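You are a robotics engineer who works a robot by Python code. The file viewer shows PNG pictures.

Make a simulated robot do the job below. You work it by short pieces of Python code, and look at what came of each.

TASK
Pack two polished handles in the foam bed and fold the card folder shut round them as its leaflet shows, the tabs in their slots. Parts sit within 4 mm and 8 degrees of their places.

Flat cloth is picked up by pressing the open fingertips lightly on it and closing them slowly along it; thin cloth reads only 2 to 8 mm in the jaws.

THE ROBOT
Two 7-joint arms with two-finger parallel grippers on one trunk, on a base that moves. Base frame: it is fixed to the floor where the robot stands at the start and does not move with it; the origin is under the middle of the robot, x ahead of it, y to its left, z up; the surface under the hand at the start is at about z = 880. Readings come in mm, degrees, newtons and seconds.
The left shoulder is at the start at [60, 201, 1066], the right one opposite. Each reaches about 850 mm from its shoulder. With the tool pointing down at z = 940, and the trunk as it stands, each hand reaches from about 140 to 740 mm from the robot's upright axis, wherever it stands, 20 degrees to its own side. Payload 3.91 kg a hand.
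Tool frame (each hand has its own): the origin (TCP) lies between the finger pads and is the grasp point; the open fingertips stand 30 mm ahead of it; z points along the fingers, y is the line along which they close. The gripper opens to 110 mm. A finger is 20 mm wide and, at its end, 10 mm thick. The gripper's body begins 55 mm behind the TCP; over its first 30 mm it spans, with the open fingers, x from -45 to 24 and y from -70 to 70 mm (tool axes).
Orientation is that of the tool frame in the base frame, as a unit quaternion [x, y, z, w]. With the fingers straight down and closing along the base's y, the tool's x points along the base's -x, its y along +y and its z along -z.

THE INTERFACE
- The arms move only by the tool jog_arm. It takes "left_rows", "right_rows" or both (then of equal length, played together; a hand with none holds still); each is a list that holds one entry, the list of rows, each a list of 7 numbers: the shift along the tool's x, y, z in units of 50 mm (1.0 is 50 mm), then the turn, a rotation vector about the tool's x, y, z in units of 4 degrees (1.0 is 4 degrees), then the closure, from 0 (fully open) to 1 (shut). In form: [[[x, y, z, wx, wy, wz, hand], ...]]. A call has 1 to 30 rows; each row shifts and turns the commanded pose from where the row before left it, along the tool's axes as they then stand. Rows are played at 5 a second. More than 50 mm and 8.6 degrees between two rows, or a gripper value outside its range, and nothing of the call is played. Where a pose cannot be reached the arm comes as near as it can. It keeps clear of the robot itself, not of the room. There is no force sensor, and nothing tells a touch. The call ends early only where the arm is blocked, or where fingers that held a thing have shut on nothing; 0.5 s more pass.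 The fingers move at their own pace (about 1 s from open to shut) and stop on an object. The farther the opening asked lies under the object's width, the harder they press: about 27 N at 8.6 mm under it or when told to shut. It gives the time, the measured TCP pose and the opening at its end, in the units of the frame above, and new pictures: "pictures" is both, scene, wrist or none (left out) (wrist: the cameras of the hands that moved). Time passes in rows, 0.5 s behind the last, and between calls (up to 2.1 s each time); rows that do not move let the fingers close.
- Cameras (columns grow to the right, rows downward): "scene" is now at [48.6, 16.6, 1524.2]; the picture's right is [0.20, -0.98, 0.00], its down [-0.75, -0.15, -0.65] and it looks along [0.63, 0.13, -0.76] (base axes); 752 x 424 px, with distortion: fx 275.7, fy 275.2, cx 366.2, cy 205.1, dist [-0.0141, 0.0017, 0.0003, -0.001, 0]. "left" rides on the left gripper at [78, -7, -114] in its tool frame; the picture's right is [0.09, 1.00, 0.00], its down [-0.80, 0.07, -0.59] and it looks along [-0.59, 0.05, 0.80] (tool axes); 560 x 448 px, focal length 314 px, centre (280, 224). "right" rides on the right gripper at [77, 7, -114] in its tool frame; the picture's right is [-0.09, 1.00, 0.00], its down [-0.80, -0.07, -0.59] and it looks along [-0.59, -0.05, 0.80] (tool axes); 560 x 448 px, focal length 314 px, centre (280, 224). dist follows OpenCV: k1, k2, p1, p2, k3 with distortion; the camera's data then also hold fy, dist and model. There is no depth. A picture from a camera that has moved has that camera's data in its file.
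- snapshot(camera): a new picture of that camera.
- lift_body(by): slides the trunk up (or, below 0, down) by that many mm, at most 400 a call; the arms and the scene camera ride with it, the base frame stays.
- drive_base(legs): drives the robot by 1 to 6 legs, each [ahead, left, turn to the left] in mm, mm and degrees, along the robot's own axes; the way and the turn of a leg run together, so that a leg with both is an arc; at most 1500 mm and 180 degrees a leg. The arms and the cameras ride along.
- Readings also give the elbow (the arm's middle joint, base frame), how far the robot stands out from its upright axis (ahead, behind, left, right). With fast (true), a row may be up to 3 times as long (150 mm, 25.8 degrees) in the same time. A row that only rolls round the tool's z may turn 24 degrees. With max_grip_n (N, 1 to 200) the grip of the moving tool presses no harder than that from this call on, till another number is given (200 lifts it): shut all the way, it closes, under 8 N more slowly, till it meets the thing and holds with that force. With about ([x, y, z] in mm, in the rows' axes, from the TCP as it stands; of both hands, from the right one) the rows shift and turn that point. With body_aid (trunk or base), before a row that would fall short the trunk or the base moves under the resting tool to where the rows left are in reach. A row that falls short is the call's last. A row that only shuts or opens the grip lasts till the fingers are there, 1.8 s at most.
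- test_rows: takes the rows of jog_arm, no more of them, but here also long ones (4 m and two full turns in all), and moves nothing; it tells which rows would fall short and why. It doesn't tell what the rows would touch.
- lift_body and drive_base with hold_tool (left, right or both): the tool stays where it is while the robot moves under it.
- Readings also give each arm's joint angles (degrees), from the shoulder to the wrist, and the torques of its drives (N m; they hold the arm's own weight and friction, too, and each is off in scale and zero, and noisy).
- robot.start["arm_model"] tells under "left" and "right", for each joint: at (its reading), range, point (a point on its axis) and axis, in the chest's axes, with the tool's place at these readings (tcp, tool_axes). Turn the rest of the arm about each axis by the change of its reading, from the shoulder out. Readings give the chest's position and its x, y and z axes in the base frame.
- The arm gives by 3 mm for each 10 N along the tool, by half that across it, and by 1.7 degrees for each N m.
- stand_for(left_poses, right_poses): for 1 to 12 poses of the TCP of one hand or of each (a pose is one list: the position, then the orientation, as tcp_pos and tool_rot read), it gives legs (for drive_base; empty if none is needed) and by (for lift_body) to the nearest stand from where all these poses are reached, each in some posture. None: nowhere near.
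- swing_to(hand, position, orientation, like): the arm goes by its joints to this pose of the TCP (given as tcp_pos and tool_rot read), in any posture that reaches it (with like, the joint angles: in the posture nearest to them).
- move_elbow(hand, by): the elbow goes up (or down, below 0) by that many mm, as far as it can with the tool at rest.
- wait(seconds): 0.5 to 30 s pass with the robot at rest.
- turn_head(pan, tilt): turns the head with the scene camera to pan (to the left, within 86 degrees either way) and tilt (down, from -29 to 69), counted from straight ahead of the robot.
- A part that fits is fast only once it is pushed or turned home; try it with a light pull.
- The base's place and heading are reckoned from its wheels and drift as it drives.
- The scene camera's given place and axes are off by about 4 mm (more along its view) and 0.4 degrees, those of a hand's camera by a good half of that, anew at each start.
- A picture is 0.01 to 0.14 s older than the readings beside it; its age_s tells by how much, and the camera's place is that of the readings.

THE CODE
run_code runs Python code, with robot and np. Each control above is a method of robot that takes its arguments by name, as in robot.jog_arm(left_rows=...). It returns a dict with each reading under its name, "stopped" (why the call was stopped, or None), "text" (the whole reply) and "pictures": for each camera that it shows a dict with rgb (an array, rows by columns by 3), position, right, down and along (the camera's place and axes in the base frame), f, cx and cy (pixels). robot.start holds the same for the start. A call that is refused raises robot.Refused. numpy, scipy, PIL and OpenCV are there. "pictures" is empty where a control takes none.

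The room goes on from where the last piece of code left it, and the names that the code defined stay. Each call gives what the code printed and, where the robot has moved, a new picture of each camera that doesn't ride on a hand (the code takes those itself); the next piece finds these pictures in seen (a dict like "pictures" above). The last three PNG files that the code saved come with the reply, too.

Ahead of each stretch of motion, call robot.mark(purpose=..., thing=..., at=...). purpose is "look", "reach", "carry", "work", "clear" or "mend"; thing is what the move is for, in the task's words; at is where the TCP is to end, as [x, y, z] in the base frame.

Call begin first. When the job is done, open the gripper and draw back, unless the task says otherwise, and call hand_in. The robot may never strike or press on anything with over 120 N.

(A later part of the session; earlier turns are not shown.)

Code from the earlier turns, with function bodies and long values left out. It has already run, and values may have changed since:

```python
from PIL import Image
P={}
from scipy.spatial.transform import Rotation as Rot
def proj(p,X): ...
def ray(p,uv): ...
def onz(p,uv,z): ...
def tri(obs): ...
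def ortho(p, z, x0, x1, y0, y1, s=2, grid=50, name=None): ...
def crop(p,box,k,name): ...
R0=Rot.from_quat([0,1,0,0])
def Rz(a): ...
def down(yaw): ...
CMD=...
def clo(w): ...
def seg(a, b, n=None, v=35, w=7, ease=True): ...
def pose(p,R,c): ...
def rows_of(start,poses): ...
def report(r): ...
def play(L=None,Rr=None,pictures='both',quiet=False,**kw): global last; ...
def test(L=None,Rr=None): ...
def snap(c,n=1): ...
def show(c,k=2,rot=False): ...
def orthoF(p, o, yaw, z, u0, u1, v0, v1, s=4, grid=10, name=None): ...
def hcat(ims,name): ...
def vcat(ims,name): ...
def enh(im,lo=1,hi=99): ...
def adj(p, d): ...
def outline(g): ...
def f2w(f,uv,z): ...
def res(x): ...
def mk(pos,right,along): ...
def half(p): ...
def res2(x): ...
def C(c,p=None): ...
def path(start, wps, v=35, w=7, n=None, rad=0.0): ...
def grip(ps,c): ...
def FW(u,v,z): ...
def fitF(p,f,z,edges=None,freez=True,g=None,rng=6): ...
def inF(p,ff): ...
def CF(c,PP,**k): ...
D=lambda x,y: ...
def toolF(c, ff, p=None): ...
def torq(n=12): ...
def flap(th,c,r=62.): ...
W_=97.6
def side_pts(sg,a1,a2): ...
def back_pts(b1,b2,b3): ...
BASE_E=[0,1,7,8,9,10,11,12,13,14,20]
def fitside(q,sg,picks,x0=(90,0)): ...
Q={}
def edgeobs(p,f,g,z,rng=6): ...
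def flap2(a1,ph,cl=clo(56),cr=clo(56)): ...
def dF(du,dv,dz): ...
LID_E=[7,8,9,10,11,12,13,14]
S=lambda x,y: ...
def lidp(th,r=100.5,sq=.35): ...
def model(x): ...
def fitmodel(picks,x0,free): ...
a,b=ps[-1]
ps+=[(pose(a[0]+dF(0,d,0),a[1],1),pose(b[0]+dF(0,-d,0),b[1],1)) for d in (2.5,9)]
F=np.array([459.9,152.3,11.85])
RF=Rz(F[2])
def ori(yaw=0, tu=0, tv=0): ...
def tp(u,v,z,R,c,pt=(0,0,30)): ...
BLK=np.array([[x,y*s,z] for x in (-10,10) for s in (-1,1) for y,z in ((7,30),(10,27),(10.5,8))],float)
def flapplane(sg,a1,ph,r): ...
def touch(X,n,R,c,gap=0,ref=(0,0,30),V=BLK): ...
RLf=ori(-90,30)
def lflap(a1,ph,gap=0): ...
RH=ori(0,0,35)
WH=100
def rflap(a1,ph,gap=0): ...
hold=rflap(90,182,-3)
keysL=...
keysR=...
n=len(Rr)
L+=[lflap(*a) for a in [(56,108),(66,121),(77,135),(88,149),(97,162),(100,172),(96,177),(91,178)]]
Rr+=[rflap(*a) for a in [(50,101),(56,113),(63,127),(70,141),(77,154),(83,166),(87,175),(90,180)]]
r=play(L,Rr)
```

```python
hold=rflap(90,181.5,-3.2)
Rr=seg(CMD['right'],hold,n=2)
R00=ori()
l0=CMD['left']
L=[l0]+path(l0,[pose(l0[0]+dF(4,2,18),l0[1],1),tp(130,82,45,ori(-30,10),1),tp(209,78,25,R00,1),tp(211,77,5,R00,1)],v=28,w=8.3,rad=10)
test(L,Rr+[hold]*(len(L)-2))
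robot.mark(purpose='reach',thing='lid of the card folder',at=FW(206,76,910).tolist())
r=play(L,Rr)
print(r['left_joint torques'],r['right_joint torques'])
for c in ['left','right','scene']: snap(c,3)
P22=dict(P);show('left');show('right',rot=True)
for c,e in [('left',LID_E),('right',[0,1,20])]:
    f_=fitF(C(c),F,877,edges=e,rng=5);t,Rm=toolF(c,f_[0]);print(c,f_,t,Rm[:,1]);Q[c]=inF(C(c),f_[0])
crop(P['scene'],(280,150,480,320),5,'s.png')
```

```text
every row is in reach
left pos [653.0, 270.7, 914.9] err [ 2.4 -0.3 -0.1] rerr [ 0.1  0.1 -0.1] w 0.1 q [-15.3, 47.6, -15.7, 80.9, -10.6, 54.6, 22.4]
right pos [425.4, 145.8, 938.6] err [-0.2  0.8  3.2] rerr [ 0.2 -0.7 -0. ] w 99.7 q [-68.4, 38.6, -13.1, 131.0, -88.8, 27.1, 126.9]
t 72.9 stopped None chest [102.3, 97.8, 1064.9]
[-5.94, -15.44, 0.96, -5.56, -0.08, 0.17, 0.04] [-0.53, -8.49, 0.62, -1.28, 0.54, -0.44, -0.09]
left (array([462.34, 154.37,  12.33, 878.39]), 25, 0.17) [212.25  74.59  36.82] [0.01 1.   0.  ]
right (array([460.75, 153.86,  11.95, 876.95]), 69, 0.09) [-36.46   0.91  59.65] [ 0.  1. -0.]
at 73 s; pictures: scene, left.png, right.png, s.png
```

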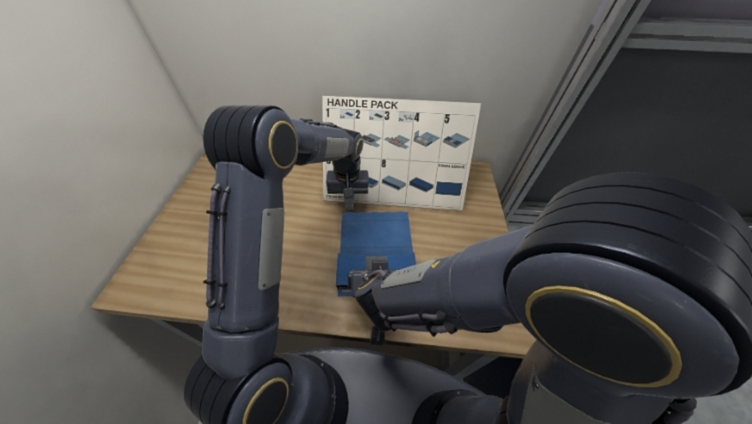

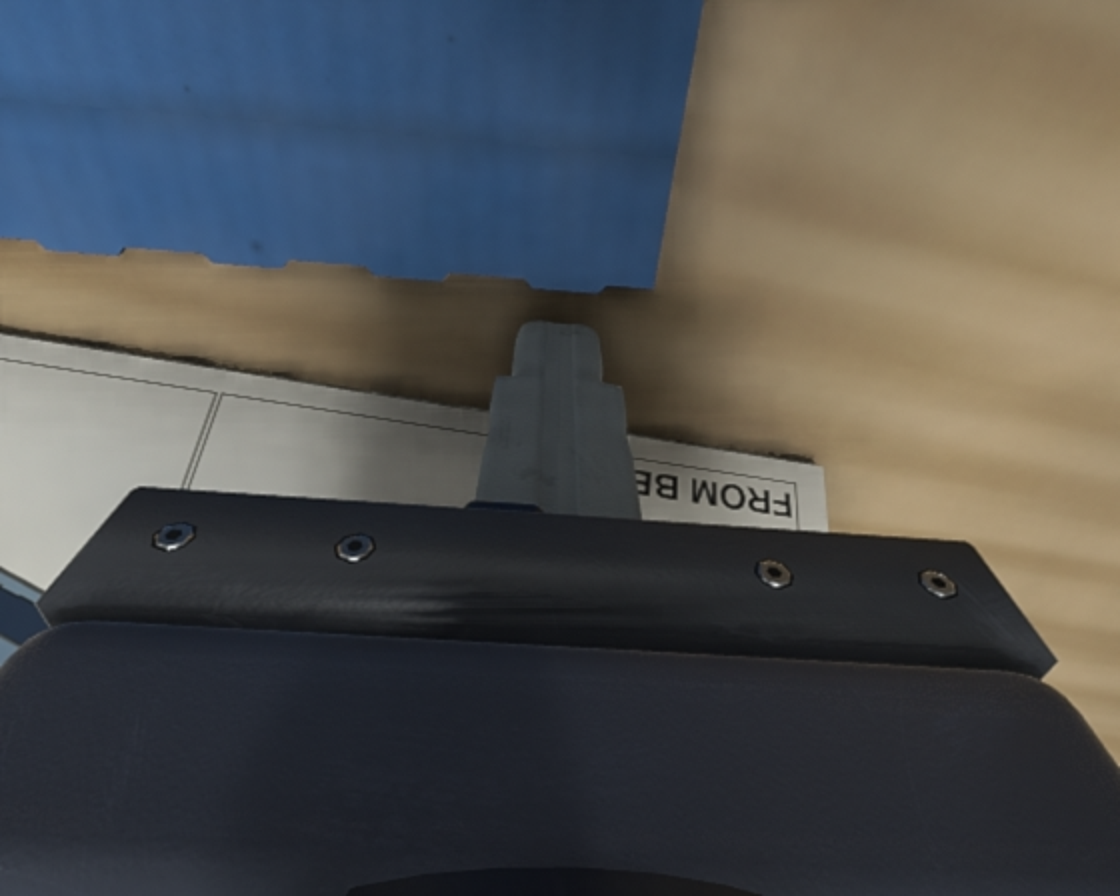

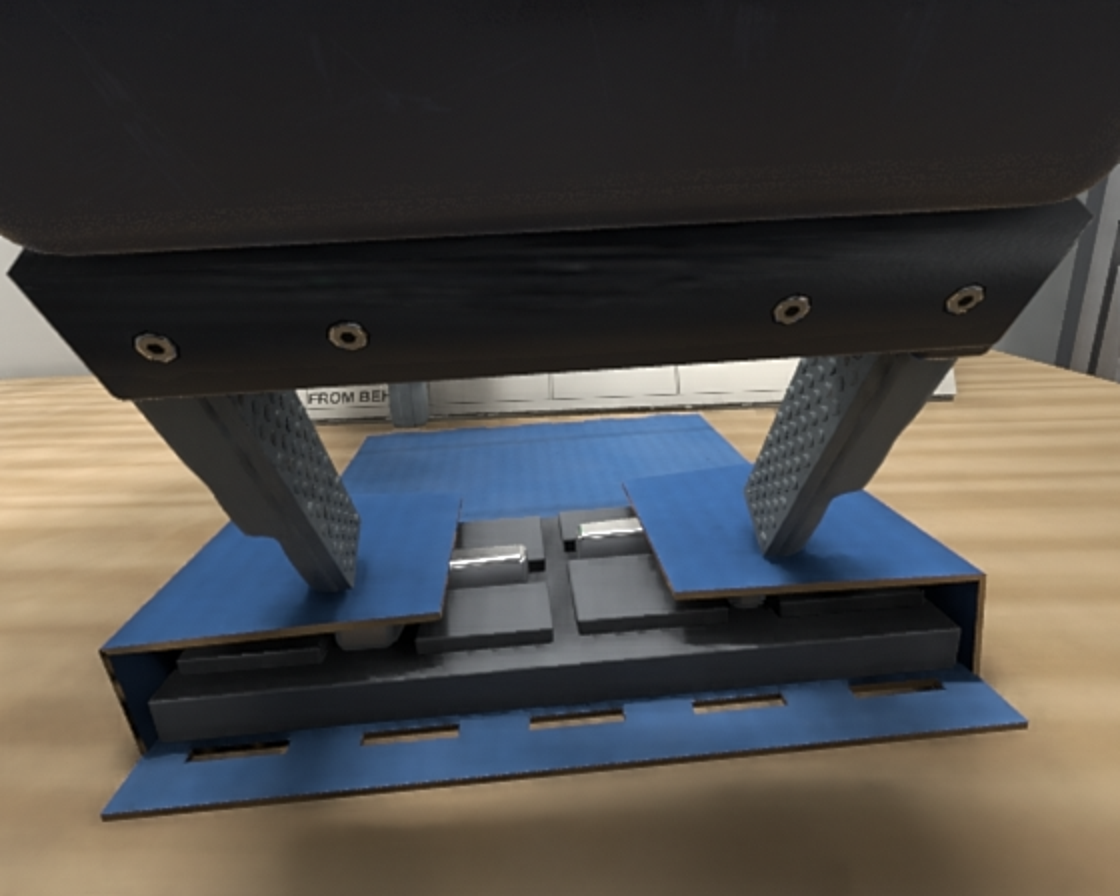

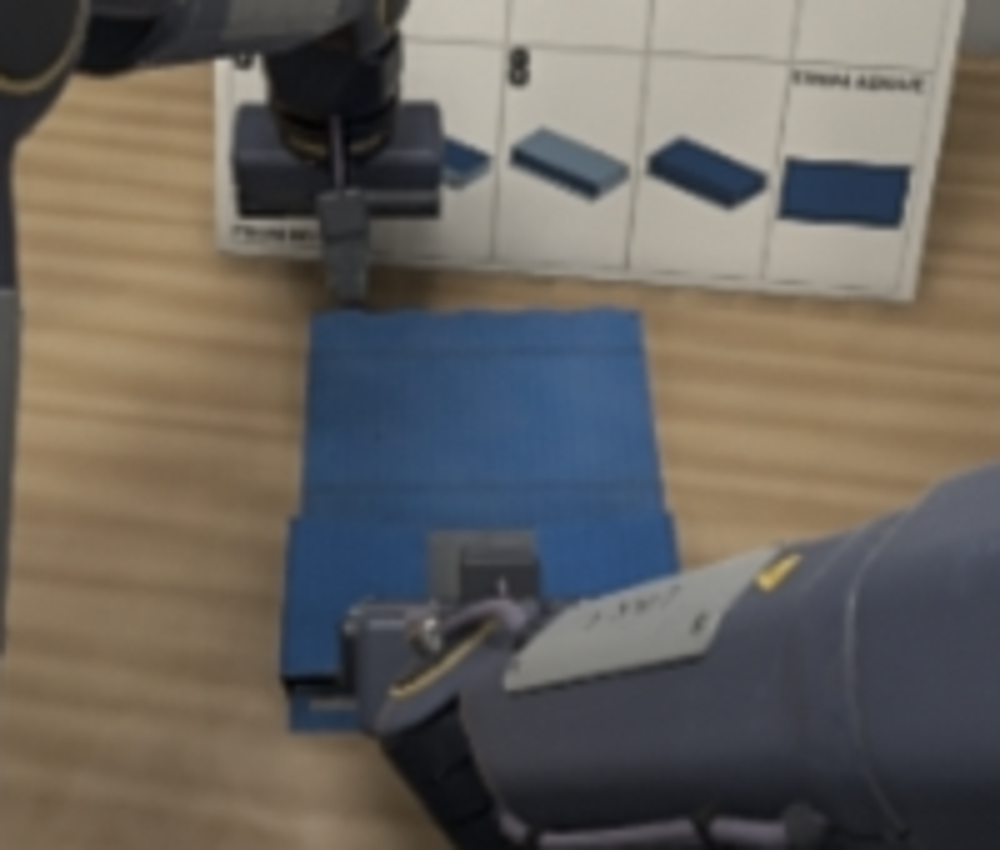

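```python
DR=lambda x,y:D(1119-x,895-y)
q=Q['right']
print('foam',onz(q,DR(158,742),1.5),onz(q,DR(956,663),1.5),onz(q,DR(149,702),12.5),onz(q,DR(961,627),12.5))
def onu(q,uv,u):
    d=ray(q,uv);return q['position']+d*(u-q['position'][0])/d[0]
print('walls',[onu(q,DR(*a),-42.5) for a in [(140,754),(101,652),(980,676),(985,576)]],[onu(q,DR(*a),-36.4) for a in [(441,612),(675,593)]])
def edge(th,dl,s=1.8,R=R00,v=78):
    t=np.radians(th);Rc=150.7-dl
    return tp(45+Rc*np.cos(t)-1.3,v,.75+Rc*np.sin(t),R,1,pt=(10,0,30-s))
robot.mark(purpose='work',thing='back wall and lid of the card folder',at=FW(55,76,1012).tolist())
L=[edge(.5,-3),edge(.5,-.5),edge(.5,1.0),edge(1.5,1.3),edge(4,1.9),edge(8,2.6),edge(13,3.3),edge(19,3.9),edge(25,4.3),edge(30,4.5)]
r=play(L,None)
print(r['left_joint torques'],r['right_joint torques'])
snap('right');P23=dict(P);show('left');show('right',rot=True);crop(P['scene'],(280,150,480,320),5,'s.png')
```

```text
foam [-39.04  96.11   1.5 ] [-37.66 -95.66   1.5 ] [-38.97  95.47  12.5 ] [-38.43 -94.74  12.5 ]
walls [array([-42.5 ,  98.22,   1.63]), array([-42.5 ,  99.47,  28.68]), array([-42.5 , -98.38,   1.09]), array([-42.5 , -95.09,  28.68])] [array([-36.4 ,  28.97,  27.57]), array([-36.4 , -24.89,  27.33])]
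left pos [621.4, 265.3, 984.9] err [ 1.  -0.4  2.8] rerr [ 0.3 -0.2 -0.1] w 0.1 q [-20.4, 37.6, -16.4, 85.7, -11.8, 60.7, 24.7]
right pos [425.1, 145.8, 938.6] err [-0.5  0.8  3.2] rerr [ 0.1 -0.6  0.2] w 99.7 q [-68.4, 38.6, -13.1, 131.1, -89.0, 27.0, 127.0]
t 75.3 stopped None chest [102.3, 97.9, 1064.9]
[-5.43, -11.98, 1.87, -3.81, 0.54, 0.89, 0.01] [-0.69, -8.59, 1.22, -2.13, 0.62, -0.52, -0.04]
at 75 s; pictures: scene, left.png, right.png, s.png
```

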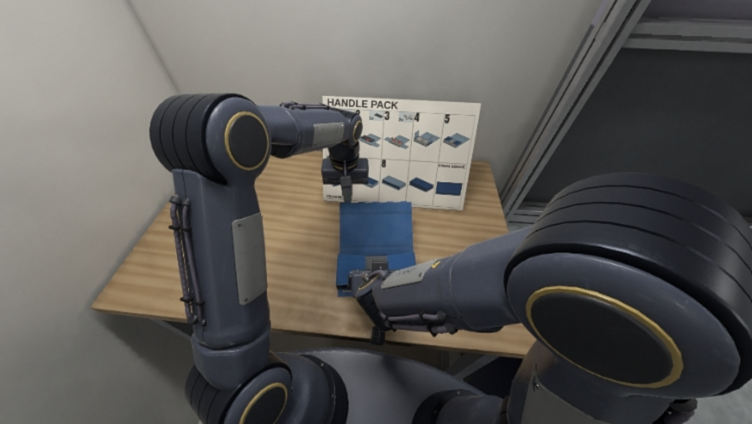

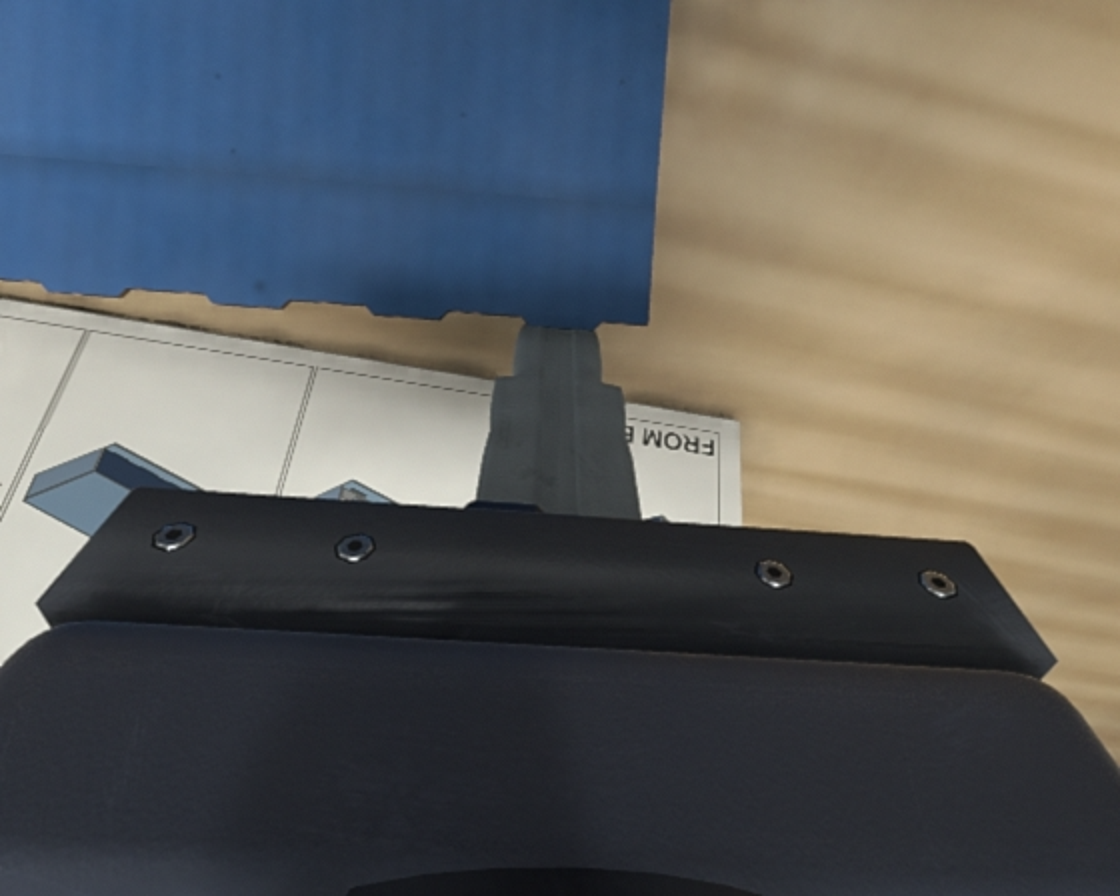

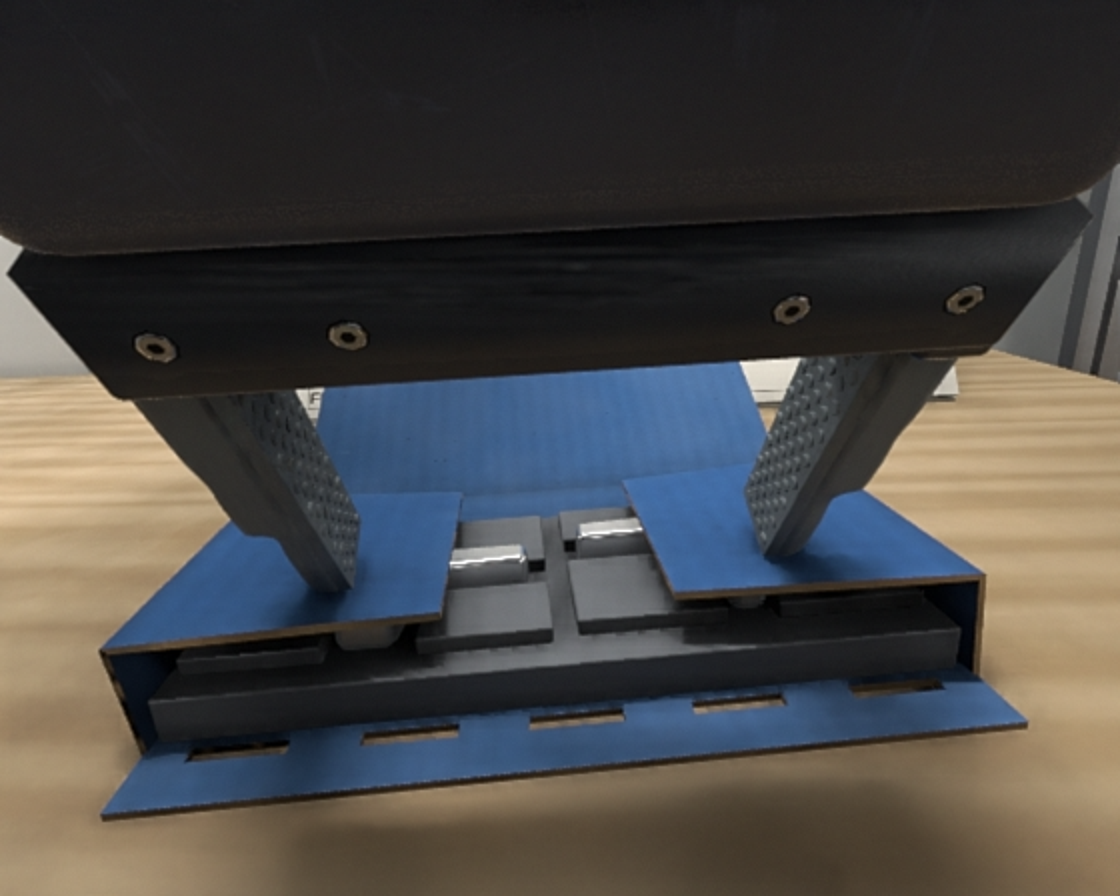

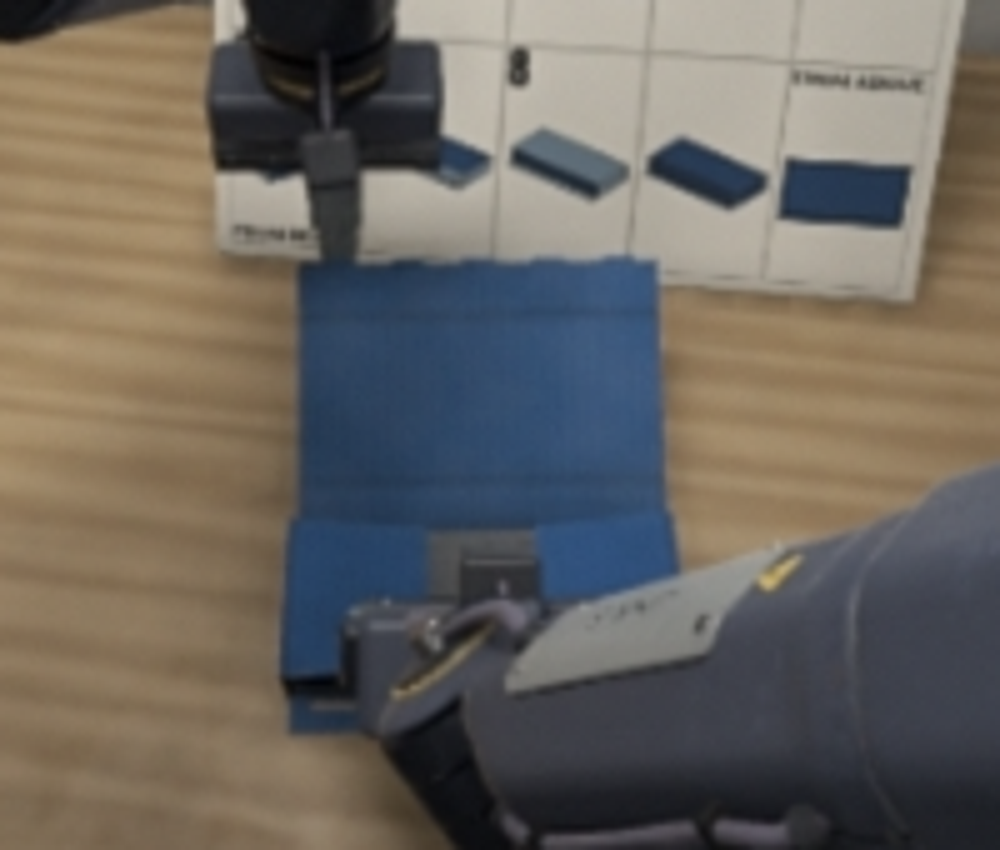

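```python
S5=lambda x,y:(280+x/5-.4,150+y/5-.4)
X0=[460,152,11.9,0,20,12,3,88,94,96,86]
x,rs_=fitmodel([(C('left'),{'b3L':D(649,325),'b2L':D(656,205)}),
 (C('scene'),{'fL':S5(289,733),'b3L':S5(299,265),'b3R':S5(656,262),'b2L':S5(301,315),'b2R':S5(658,311),'b1L':S5(302,485),'b1R':S5(664,480)})],X0,[0,1,4,5,6])
print(x,rs_)
def onv(q,uv,v):
    d=ray(q,uv);return q['position']+d*(v-q['position'][1])/d[1]
q=Q['right'];print([onv(q,DR(*a),-97.6) for a in [(741,364),(767,432)]],[onv(q,DR(*a),97.6) for a in [(325,388),(317,428)]])
```

```text
[459.63 153.46  11.9    0.    21.43  12.57   2.04  88.    94.    96.    86.  ] [-0.4 -0.2  0.2  0.1 -0.7 -0.3 -0.  -0.4  0.6 -0.4 -0.4  0.3  0.4  0.6 -0.7 -0.4  0.   0.   0.   0.5  0.2 -0.  -0.5 -0.3]
[array([126.08, -97.6 ,  47.01]), array([ 91.25, -97.6 ,  23.58])] [array([131.08,  97.6 ,  47.41]), array([110.51,  97.6 ,  33.96])]
at 75 s; pictures: none, as the robot has not moved
```

```python
RT=ori(0,25)
def lid(b1,ph,gap=0,r=74,v=72,R=RT):
    b,p=np.radians([b1,ph]);n=np.array([np.sin(p),0,-np.cos(p)])
    X=np.array([45-1+30*np.cos(b)+r*np.cos(p),v,.75+30*np.sin(b)+r*np.sin(p)])+.75*n
    return touch(X,n,R,1,gap,ref=np.array([10,7,30.]))
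L=[edge(36,4.3),edge(44,4.2),edge(52,4.2),edge(59,3,s=4,R=ori(0,3)),edge(66,1,s=14,R=ori(0,9),v=76),edge(73,1,s=28,R=ori(0,16),v=72),edge(80,1,s=42,R=ori(0,22),v=68),
   lid(77,90),lid(85,99),lid(91,109),lid(93,119),lid(93,128),lid(92,135)]
for k in L: print(RF.inv().apply(k[0]+k[1].apply([10,0,30])-[F[0],F[1],880]))
test(L)
r=play(L,None)
print(r['left_joint torques'],r['right_joint torques'])
snap('right');P24=dict(P);show('left',rot=True);show('right',rot=True);crop(P['scene'],(280,150,480,320),5,'s.png')
```

```text
[162.14  78.    85.  ]
[149.08  78.   100.72]
[133.89  78.   114.39]
[119.77  77.79 123.36]
[104.59  73.81 123.68]
[ 87.47  64.28 116.99]
[ 69.7   52.27 109.23]
[ 51.5   65.66 106.94]
[ 35.78  65.66 106.8 ]
[ 20.09  65.66 103.92]
[ 7.21 65.66 98.75]
[-2.54 65.66 92.44]
[-8.84 65.66 86.55]
every row is in reach
left pos [446.8, 230.0, 994.4] err [1.9 0.8 0.7] rerr [ 0.3  0.  -0.1] w 0.1 q [-14.6, 8.4, -9.1, 127.0, 7.9, 39.6, 10.6]
right pos [425.1, 145.8, 938.6] err [-0.5  0.8  3.2] rerr [ 0.1 -0.7  0.2] w 99.7 q [-68.3, 38.6, -13.1, 131.1, -89.1, 26.9, 126.9]
t 78.4 stopped None chest [101.6, 97.8, 1064.9]
[-0.94, -4.96, 1.38, -3.57, -0.02, 0.29, -0.05] [-0.46, -7.16, 0.82, -1.99, 0.44, -0.46, 0.02]
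at 78 s; pictures: scene, left.png, right.png, s.png
```

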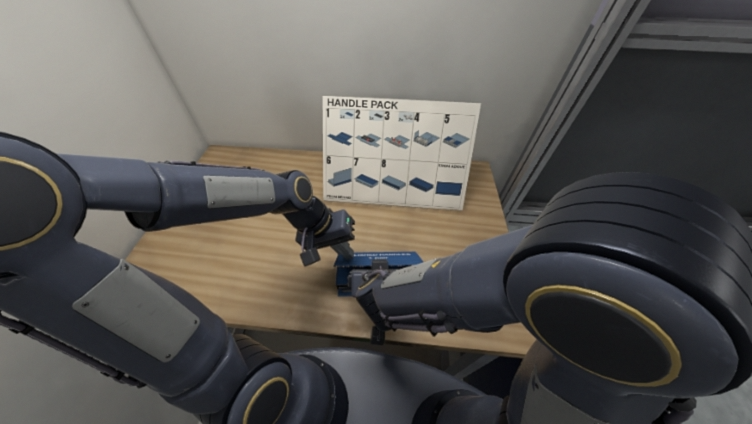

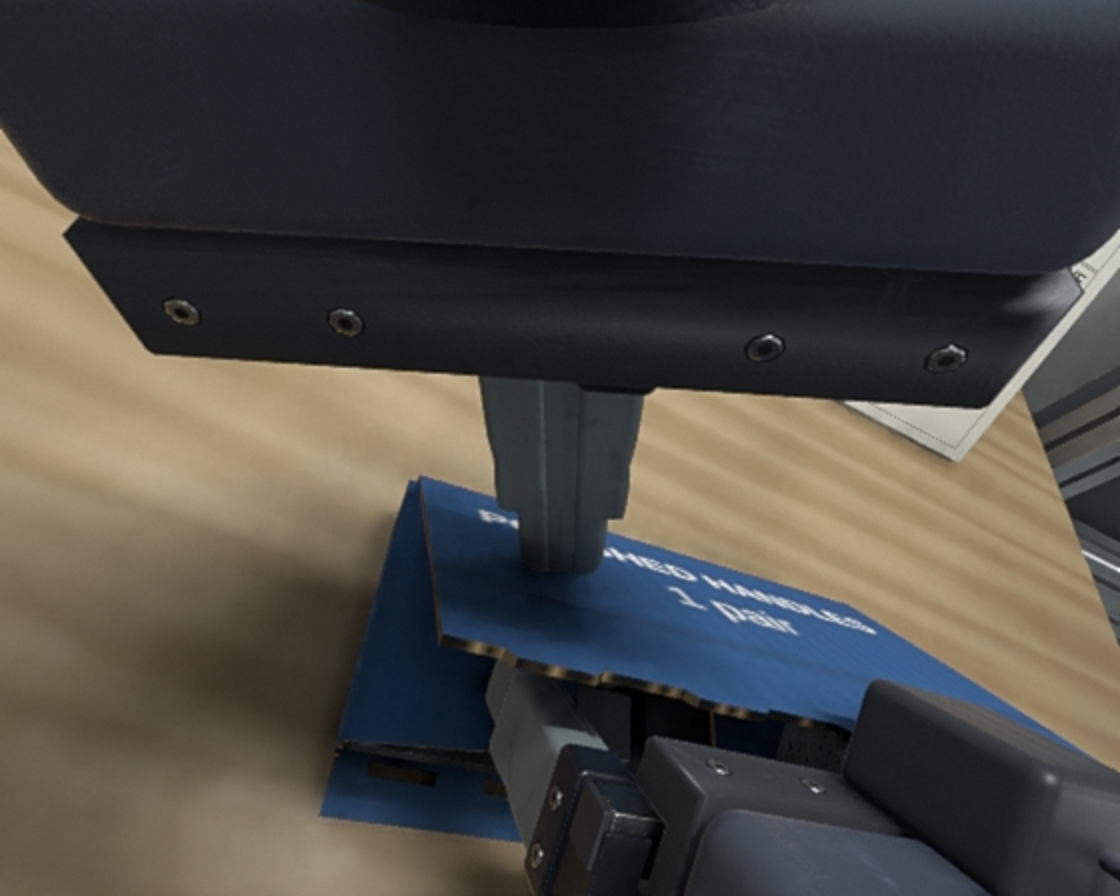

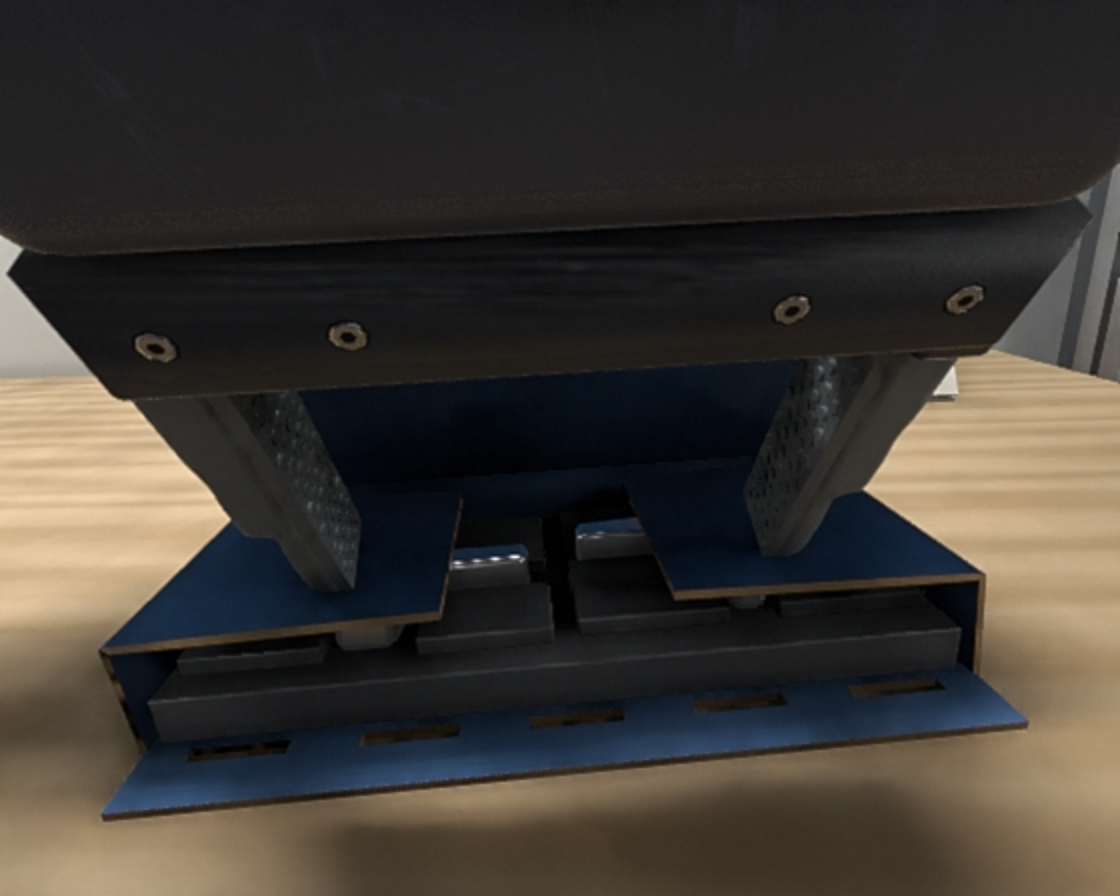

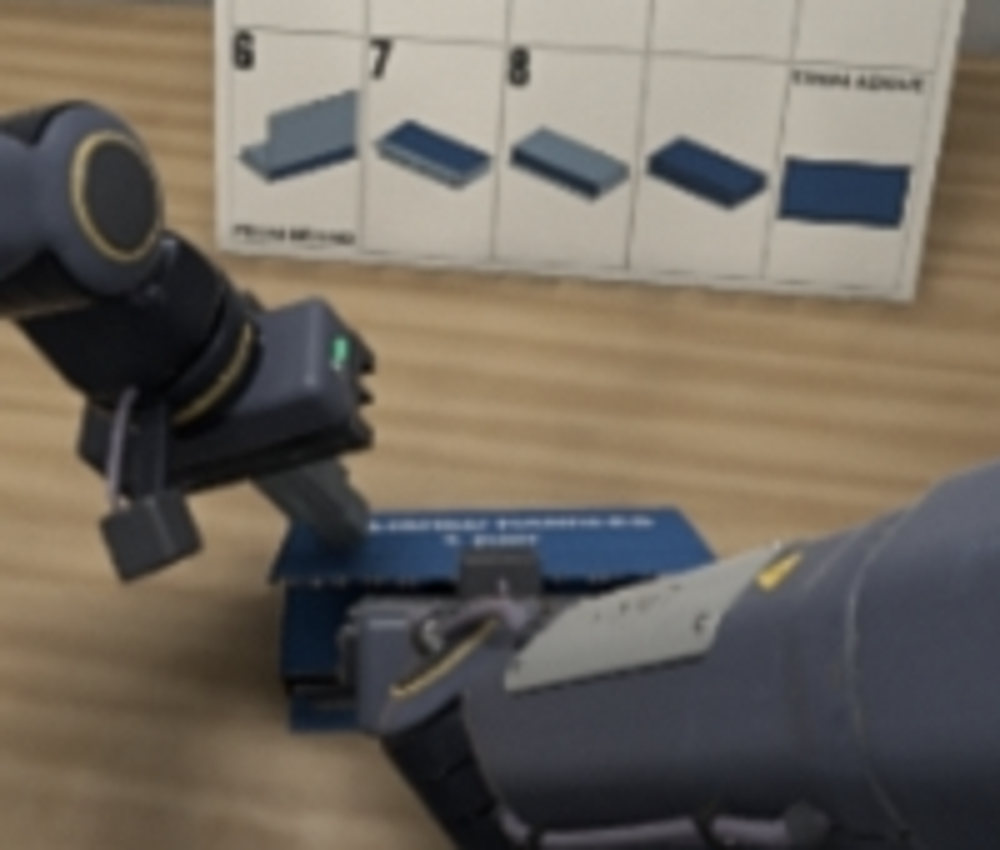

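```python
X0=[459.6,153,11.9,0,90,45,0,88,94,96,86]
x,rs_=fitmodel([(C('left'),{'b3L':DR(440,641),'b1L':DR(419,477),'fL':DR(320,815),'L1n':DR(337,744)}),
 (C('scene'),{'fL':S5(289,731),'b3L':S5(272,579),'b1R':S5(679,508)})],X0,[0,1,4,5])
print(x,rs_)
def rh(u,z,g,v=0,w=WH): return tp(u,v,z,ori(0,0,g),clo(w),pt=(10,0,30))
h0=RF.inv().apply(hold[0]+RH.apply([10,0,30])-[F[0],F[1],880]);print(h0)
Rr=[rh(-26,h0[2],41),rh(-26,h0[2],47),rh(-26,h0[2]+.5,51),rh(-28,32,51),rh(-40,41,49),rh(-62,47,44),rh(-86,48,38),rh(-104,46,33),rh(-106,45,30)]
L=[lid(92,138),lid(92,143),lid(91,148),lid(91,149),lid(91,150),lid(91,151),lid(91,155),lid(91,163),lid(91,171),lid(90,176)]
test(L,Rr+[Rr[-1]])
```

```text
[459.57 150.99  11.9    0.    92.5   41.55   0.    88.    94.    96.    86.  ] [ 1.3  0.5 -0.1 -0.5  1.8 -1.4 -3.7  0.8  0.1 -0.  -0.4  0.1  0.   0.2 -0.2  0.2  0.2  0.2 -0.2  0.1]
[-26.    -0.08  25.05]
every row is in reach
at 78 s; pictures: scene
```

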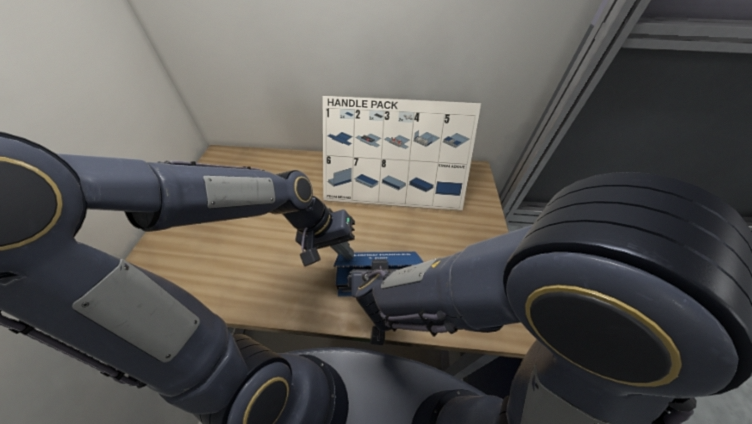

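```python
RS=ori(90)
Rr=[rh(-26,h0[2],41),rh(-26,h0[2],47),rh(-26,h0[2]+.5,51),rh(-28,32,51),rh(-40,41,49),rh(-62,47,44),rh(-86,50,38,v=-3)]
Rr+=path(Rr[-1],[tp(-95,-15,70,ori(12,0,26),0),tp(-20,-48,70,ori(80,0,2),0),tp(-7,-50,44,RS,0)],v=30,w=8.4,rad=16)
L=[lid(92,138),lid(92,143),lid(92,148),lid(92,149),lid(92,150),lid(92,151),lid(92,155),lid(92,163),lid(92,171),lid(92,177),lid(92,180.5,-1),lid(92,180.5,-3)]
test(L+[L[-1]]*(len(Rr)-len(L)),Rr)
robot.mark(purpose='work',thing='lid of the card folder',at=L[-1][0].tolist())
r=play(L,Rr)
print(r['left_joint torques'],r['right_joint torques'])
for c in ['left','right','scene']: snap(c,3)
P25=dict(P);show('left',rot=True);show('right',rot=True);crop(P['scene'],(280,190,480,320),6,'s.png')
```

```text
every row is in reach
left pos [424.3, 224.0, 942.1] err [ 1.1 -0.6  3.9] rerr [ 0.3  0.2 -0.1] w 0.1 q [-10.3, 14.2, -7.7, 134.5, 13.2, 26.9, 2.2]
right pos [463.1, 103.1, 953.7] err [-0.2  1.2 -0.3] rerr [ 0.2 -0.1  0.2] w 108.6 q [-21.0, 37.7, 20.3, 109.4, -35.3, 53.7, -37.2]
t 83.8 stopped None chest [102.4, 97.7, 1065.9]
[-0.58, -3.35, 0.19, -1.98, -0.46, -0.03, -0.03] [-3.11, -15.53, 3.52, -6.02, 0.03, -0.04, -0.05]
at 84 s; pictures: scene, left.png, right.png, s.png
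```

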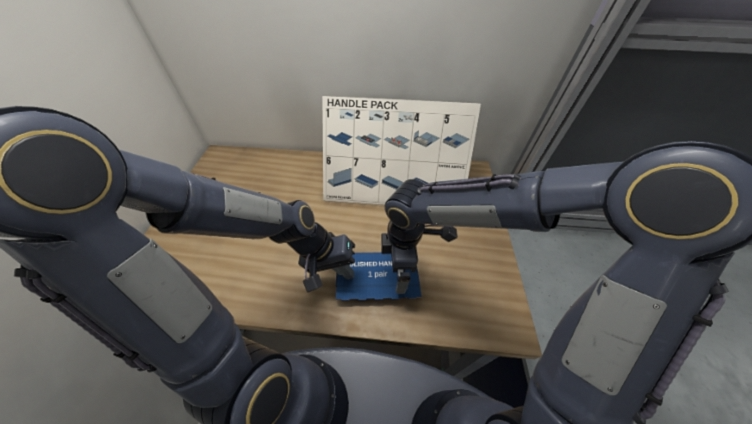

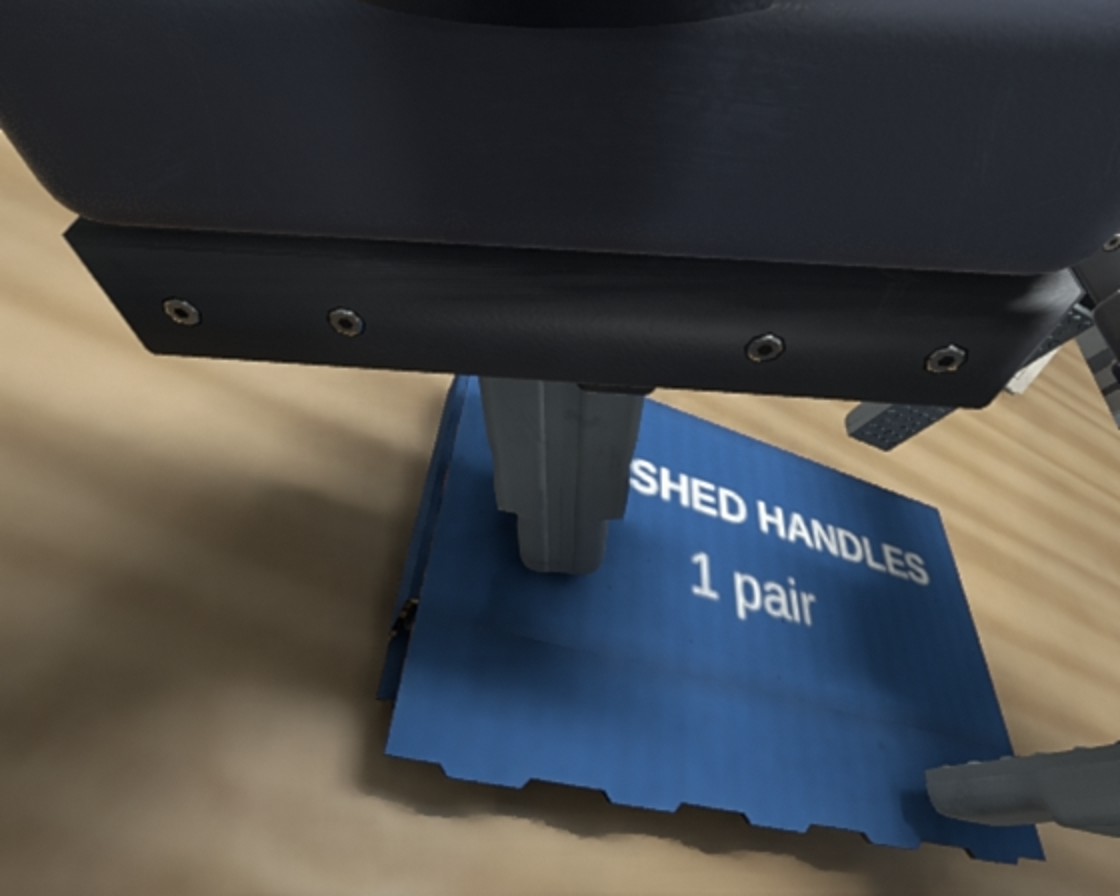

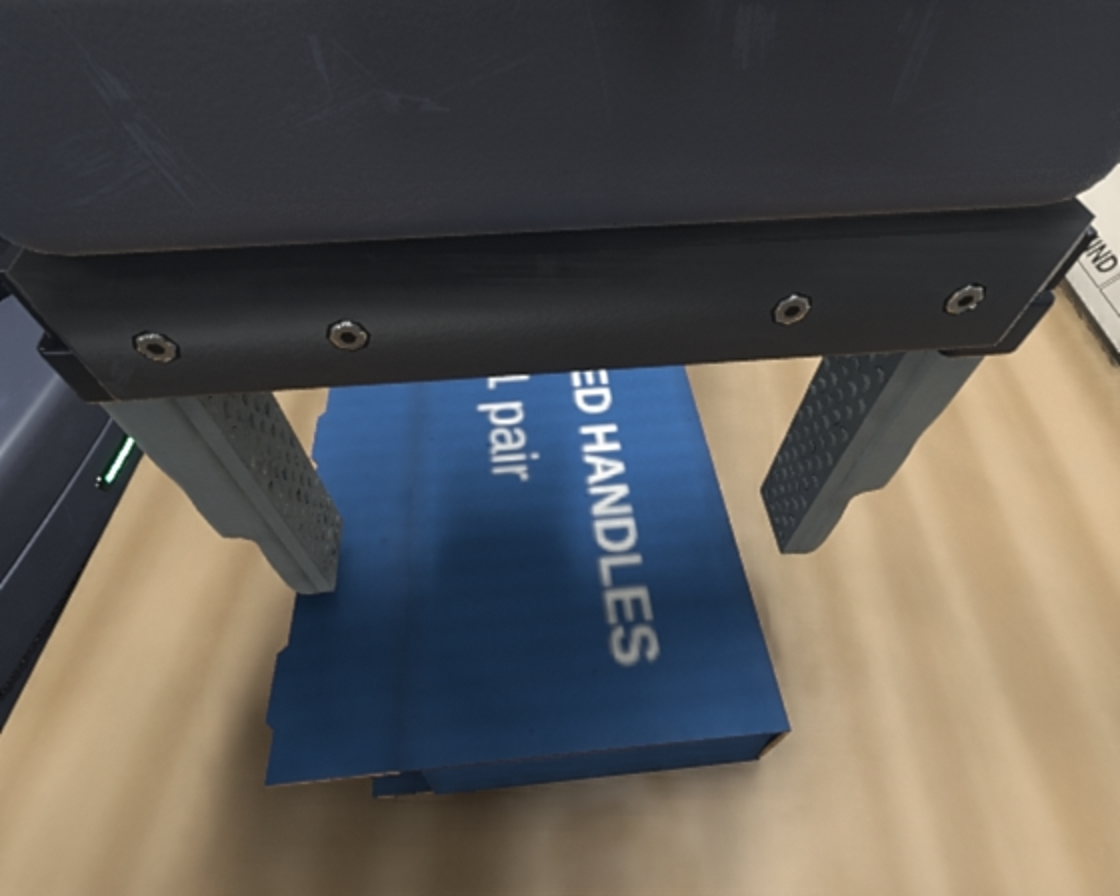

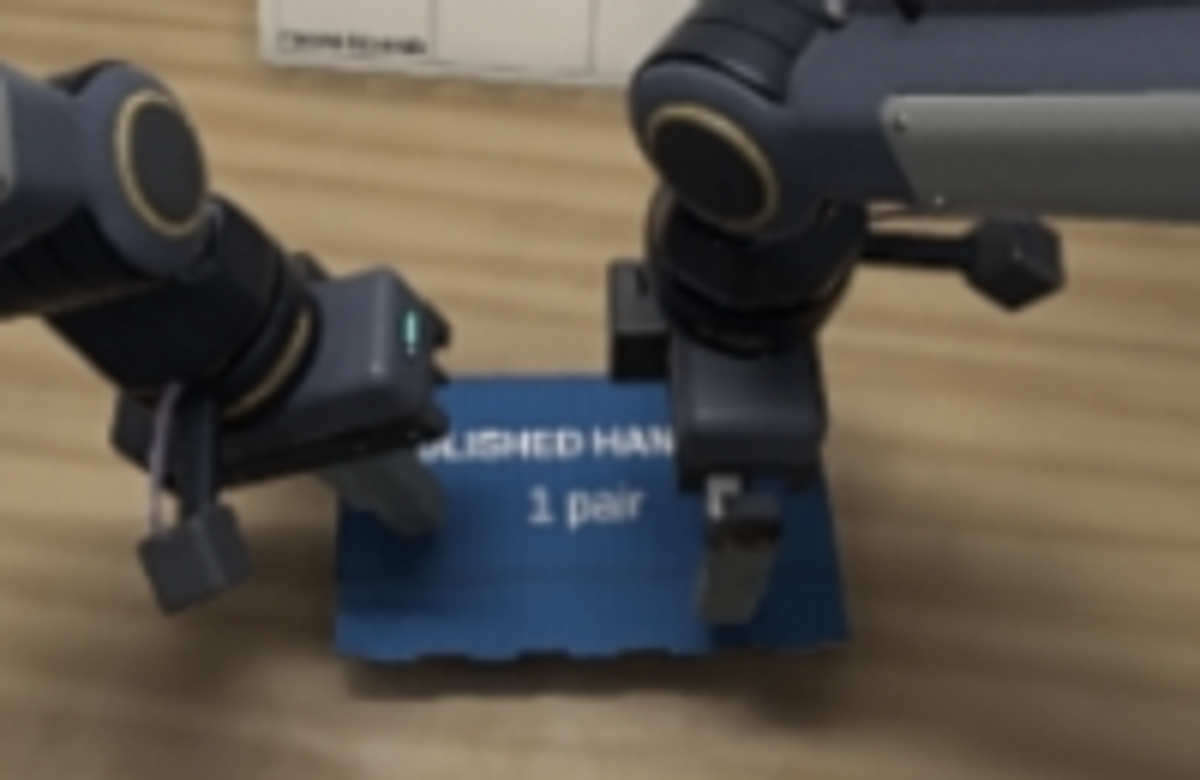

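```python
X0=[459.6,153,11.9,0,90,90,0,88,92,92,88]
x,rs_=fitmodel([(C('left'),{'b3L':DR(385,752),'fL':DR(377,698),'L1n':DR(391,634)}),
 (C('right'),{'b3R':DR(265,783),'fR':DR(373,797),'b1R':DR(790,729),'b0R':DR(757,760),'R0n':DR(435,792)}),
 (C('scene'),{'b3L':S(335,654),'b3R':S(849,643)})],X0,[0,1,2,4,5,7])
print(x,rs_)
fx=np.r_[x[:3],877.3]
print(toolF('right',fx),toolF('left',fx)[0])
vcat([orthoF(C('right'),fx,fx[2]+90,877.3+z,-110,-30,-60,90,s=7) for z in (1,31.5)],'a.png')
def cropr(p,box,k):
    return Image.fromarray(np.clip(p['rgb'].astype(float)*1.6,0,255).astype(np.uint8)).rotate(180).crop(box).resize(((box[2]-box[0])*k,(box[3]-box[1])*k),Image.BICUBIC)
hcat([cropr(P['left'],(170,180,260,390),5),cropr(P['right'],(170,340,410,410),5)],'b.png')
```

```text
[456.94 153.05  12.47   0.    89.13  88.44   0.    81.7   92.    92.    88.  ] [-1.  -1.3  2.8 -7.3 -1.6  9.1 -0.3  0.2  0.8 -1.  -0.9 -0.8 -0.1  1.6  0.9 -0.1 -0.5 -0.6  0.1 -0.4  0.4 -1.3 -4.2  0.1  1.7 -1.4 -0.5 -0.4 -0.3]
(array([ -4.51, -48.43,  75.45]), array([[-0.01, -1.  ,  0.  ],
       [-1.  ,  0.01,  0.  ],
       [-0.  , -0.  , -1.  ]])) [-17.76  76.99  64.8 ]
at 84 s; pictures: a.png, b.png
```

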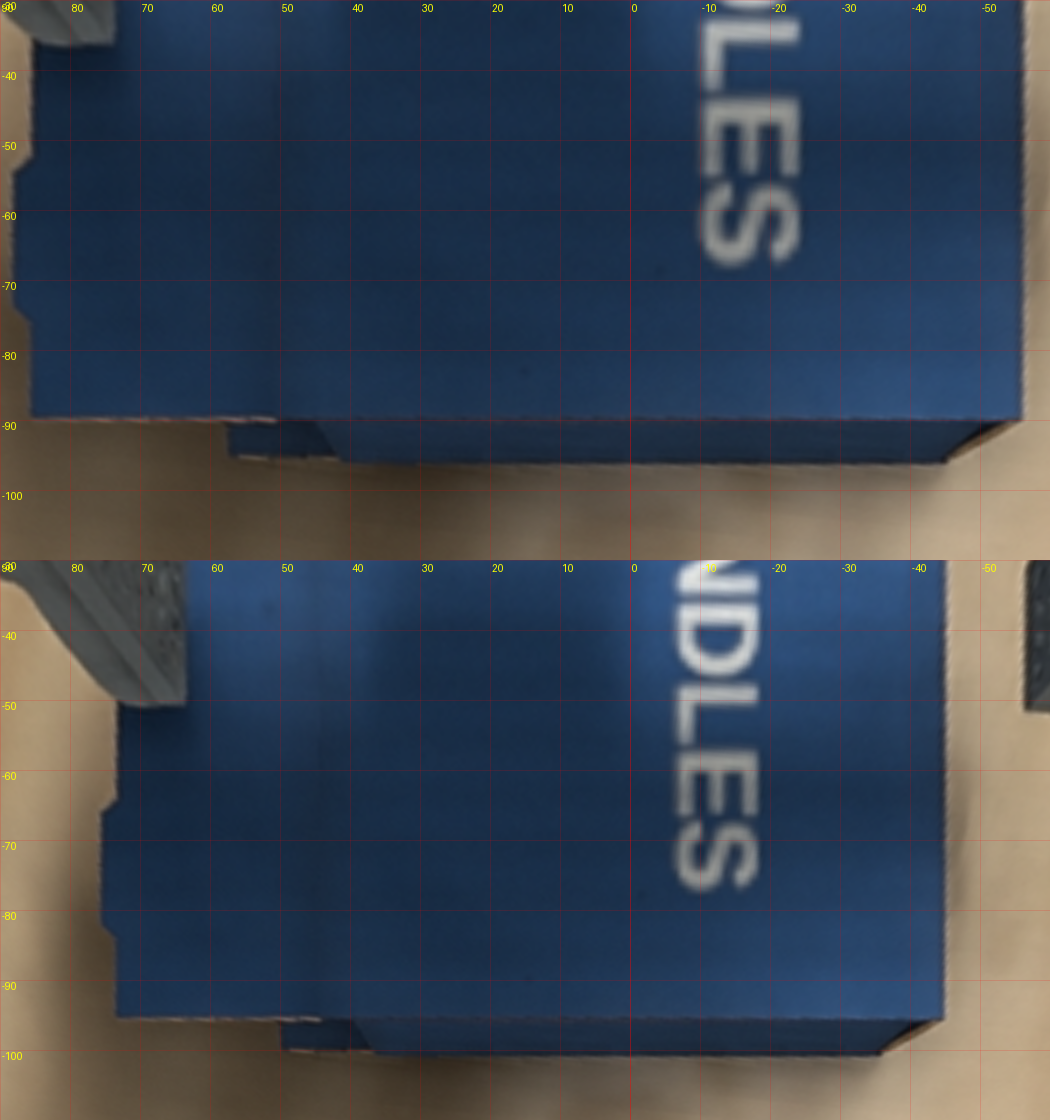

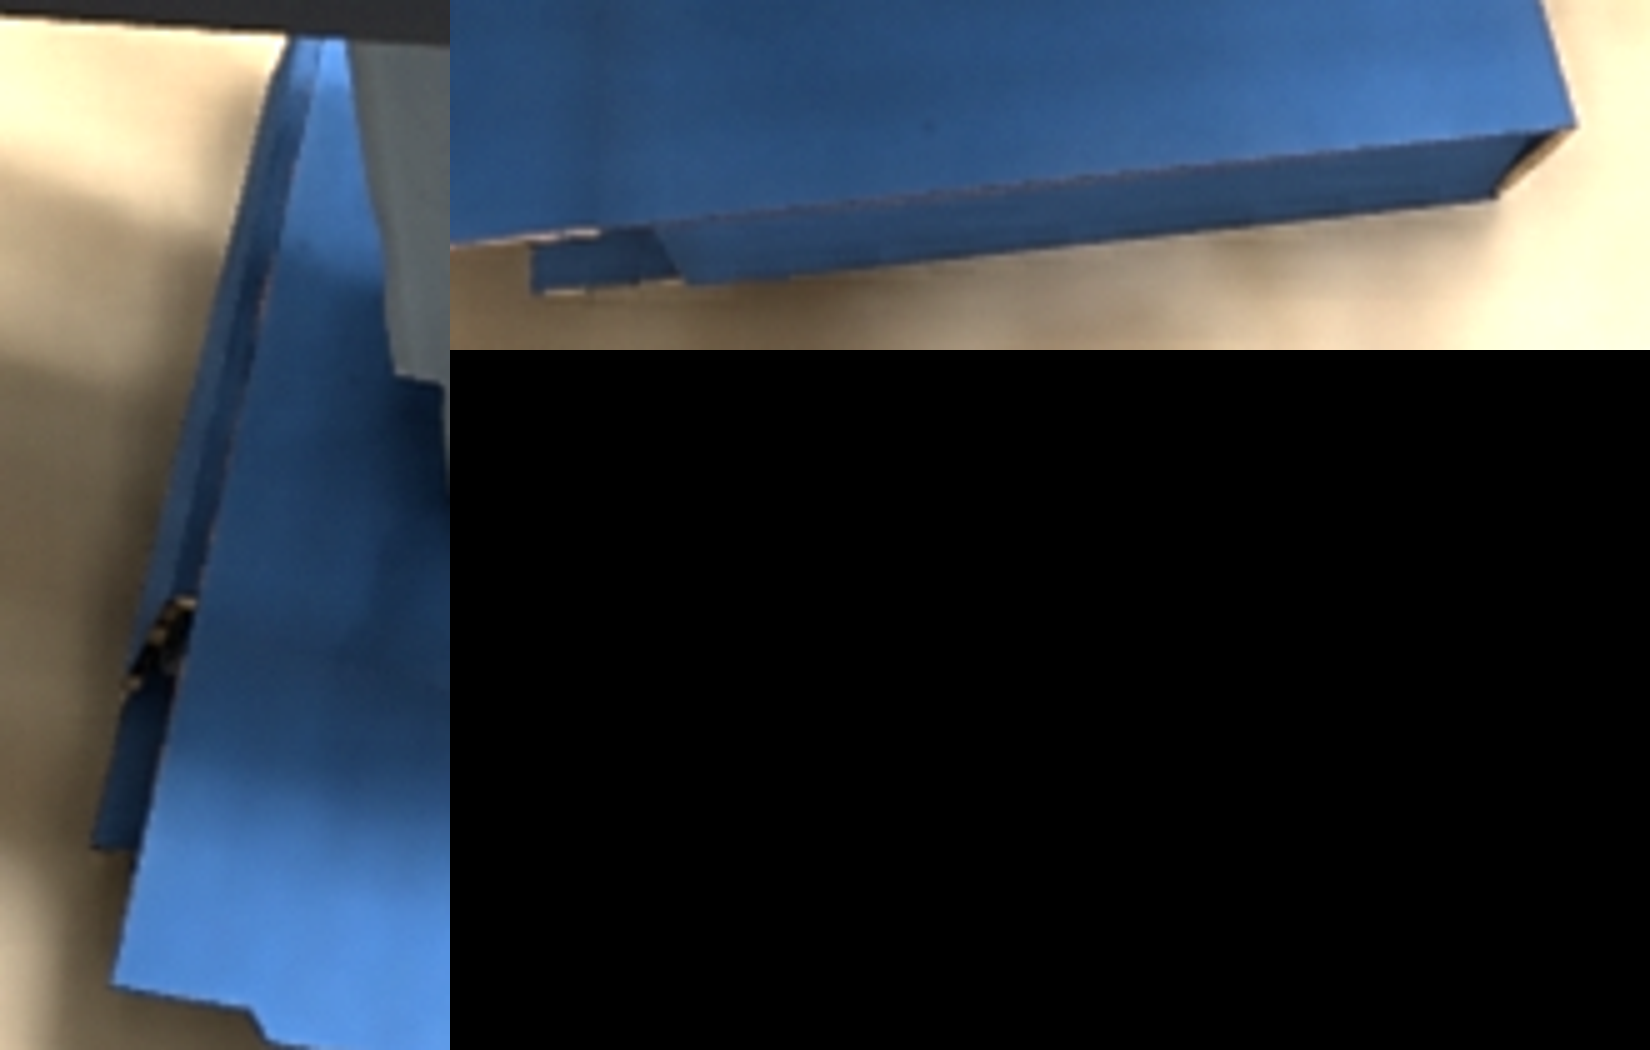

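```python
Fy=12.45;Fr=np.r_[(CMD['right'][0]-Rz(Fy).apply([-4.5,-48.4,0]))[:2],Fy];print(Fr)
RS=down(Fy+90)
def fw(th,w,dz=0,r=17.1,du=0):
    t=np.radians(th);u=-45-r*np.cos(t)-.75*np.sin(t)+du;z=30.6-r*np.sin(t)+.75*np.cos(t)+dz
    return pose(f2w(Fr,[u+min(w,108.6)/2,-48.4],910+z),RS,clo(w))
Rr=[fw(0,110,7),fw(0,110,1),fw(12,110),fw(25,110),fw(37,105.5),fw(48,105.5),fw(58,101)]
robot.mark(purpose='work',thing='front wall and tabs of the card folder',at=fw(90,91)[0].tolist())
r=play(None,Rr+[Rr[-1]],max_grip_n=30)
print(r['left_joint torques'],r['right_joint torques'])
for c in ['left','right','scene']: snap(c,3)
P26=dict(P);show('left',rot=True);show('right',rot=True);crop(P['scene'],(280,190,480,320),6,'s.png')
```

```text
[457.28 150.16  12.45]
left pos [424.3, 224.0, 942.1] err [ 1.1 -0.6  3.9] rerr [ 0.3  0.  -0.2] w 0.1 q [-10.2, 14.3, -7.7, 134.5, 13.2, 26.8, 2.1]
right pos [462.4, 104.4, 931.4] err [-1.2  2.4  4.9] rerr [-0.  -0.   0.2] w 103.1 q [-21.1, 40.3, 18.9, 110.4, -37.4, 50.4, -36.3]
t 85.5 stopped None chest [101.9, 97.3, 1066.6]
[-0.54, -3.84, 0.38, -1.26, -0.37, 0.16, -0.02] [-1.63, -11.98, 1.6, -3.72, -0.7, -0.41, -0.17]
at 86 s; pictures: scene, left.png, right.png, s.png
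```

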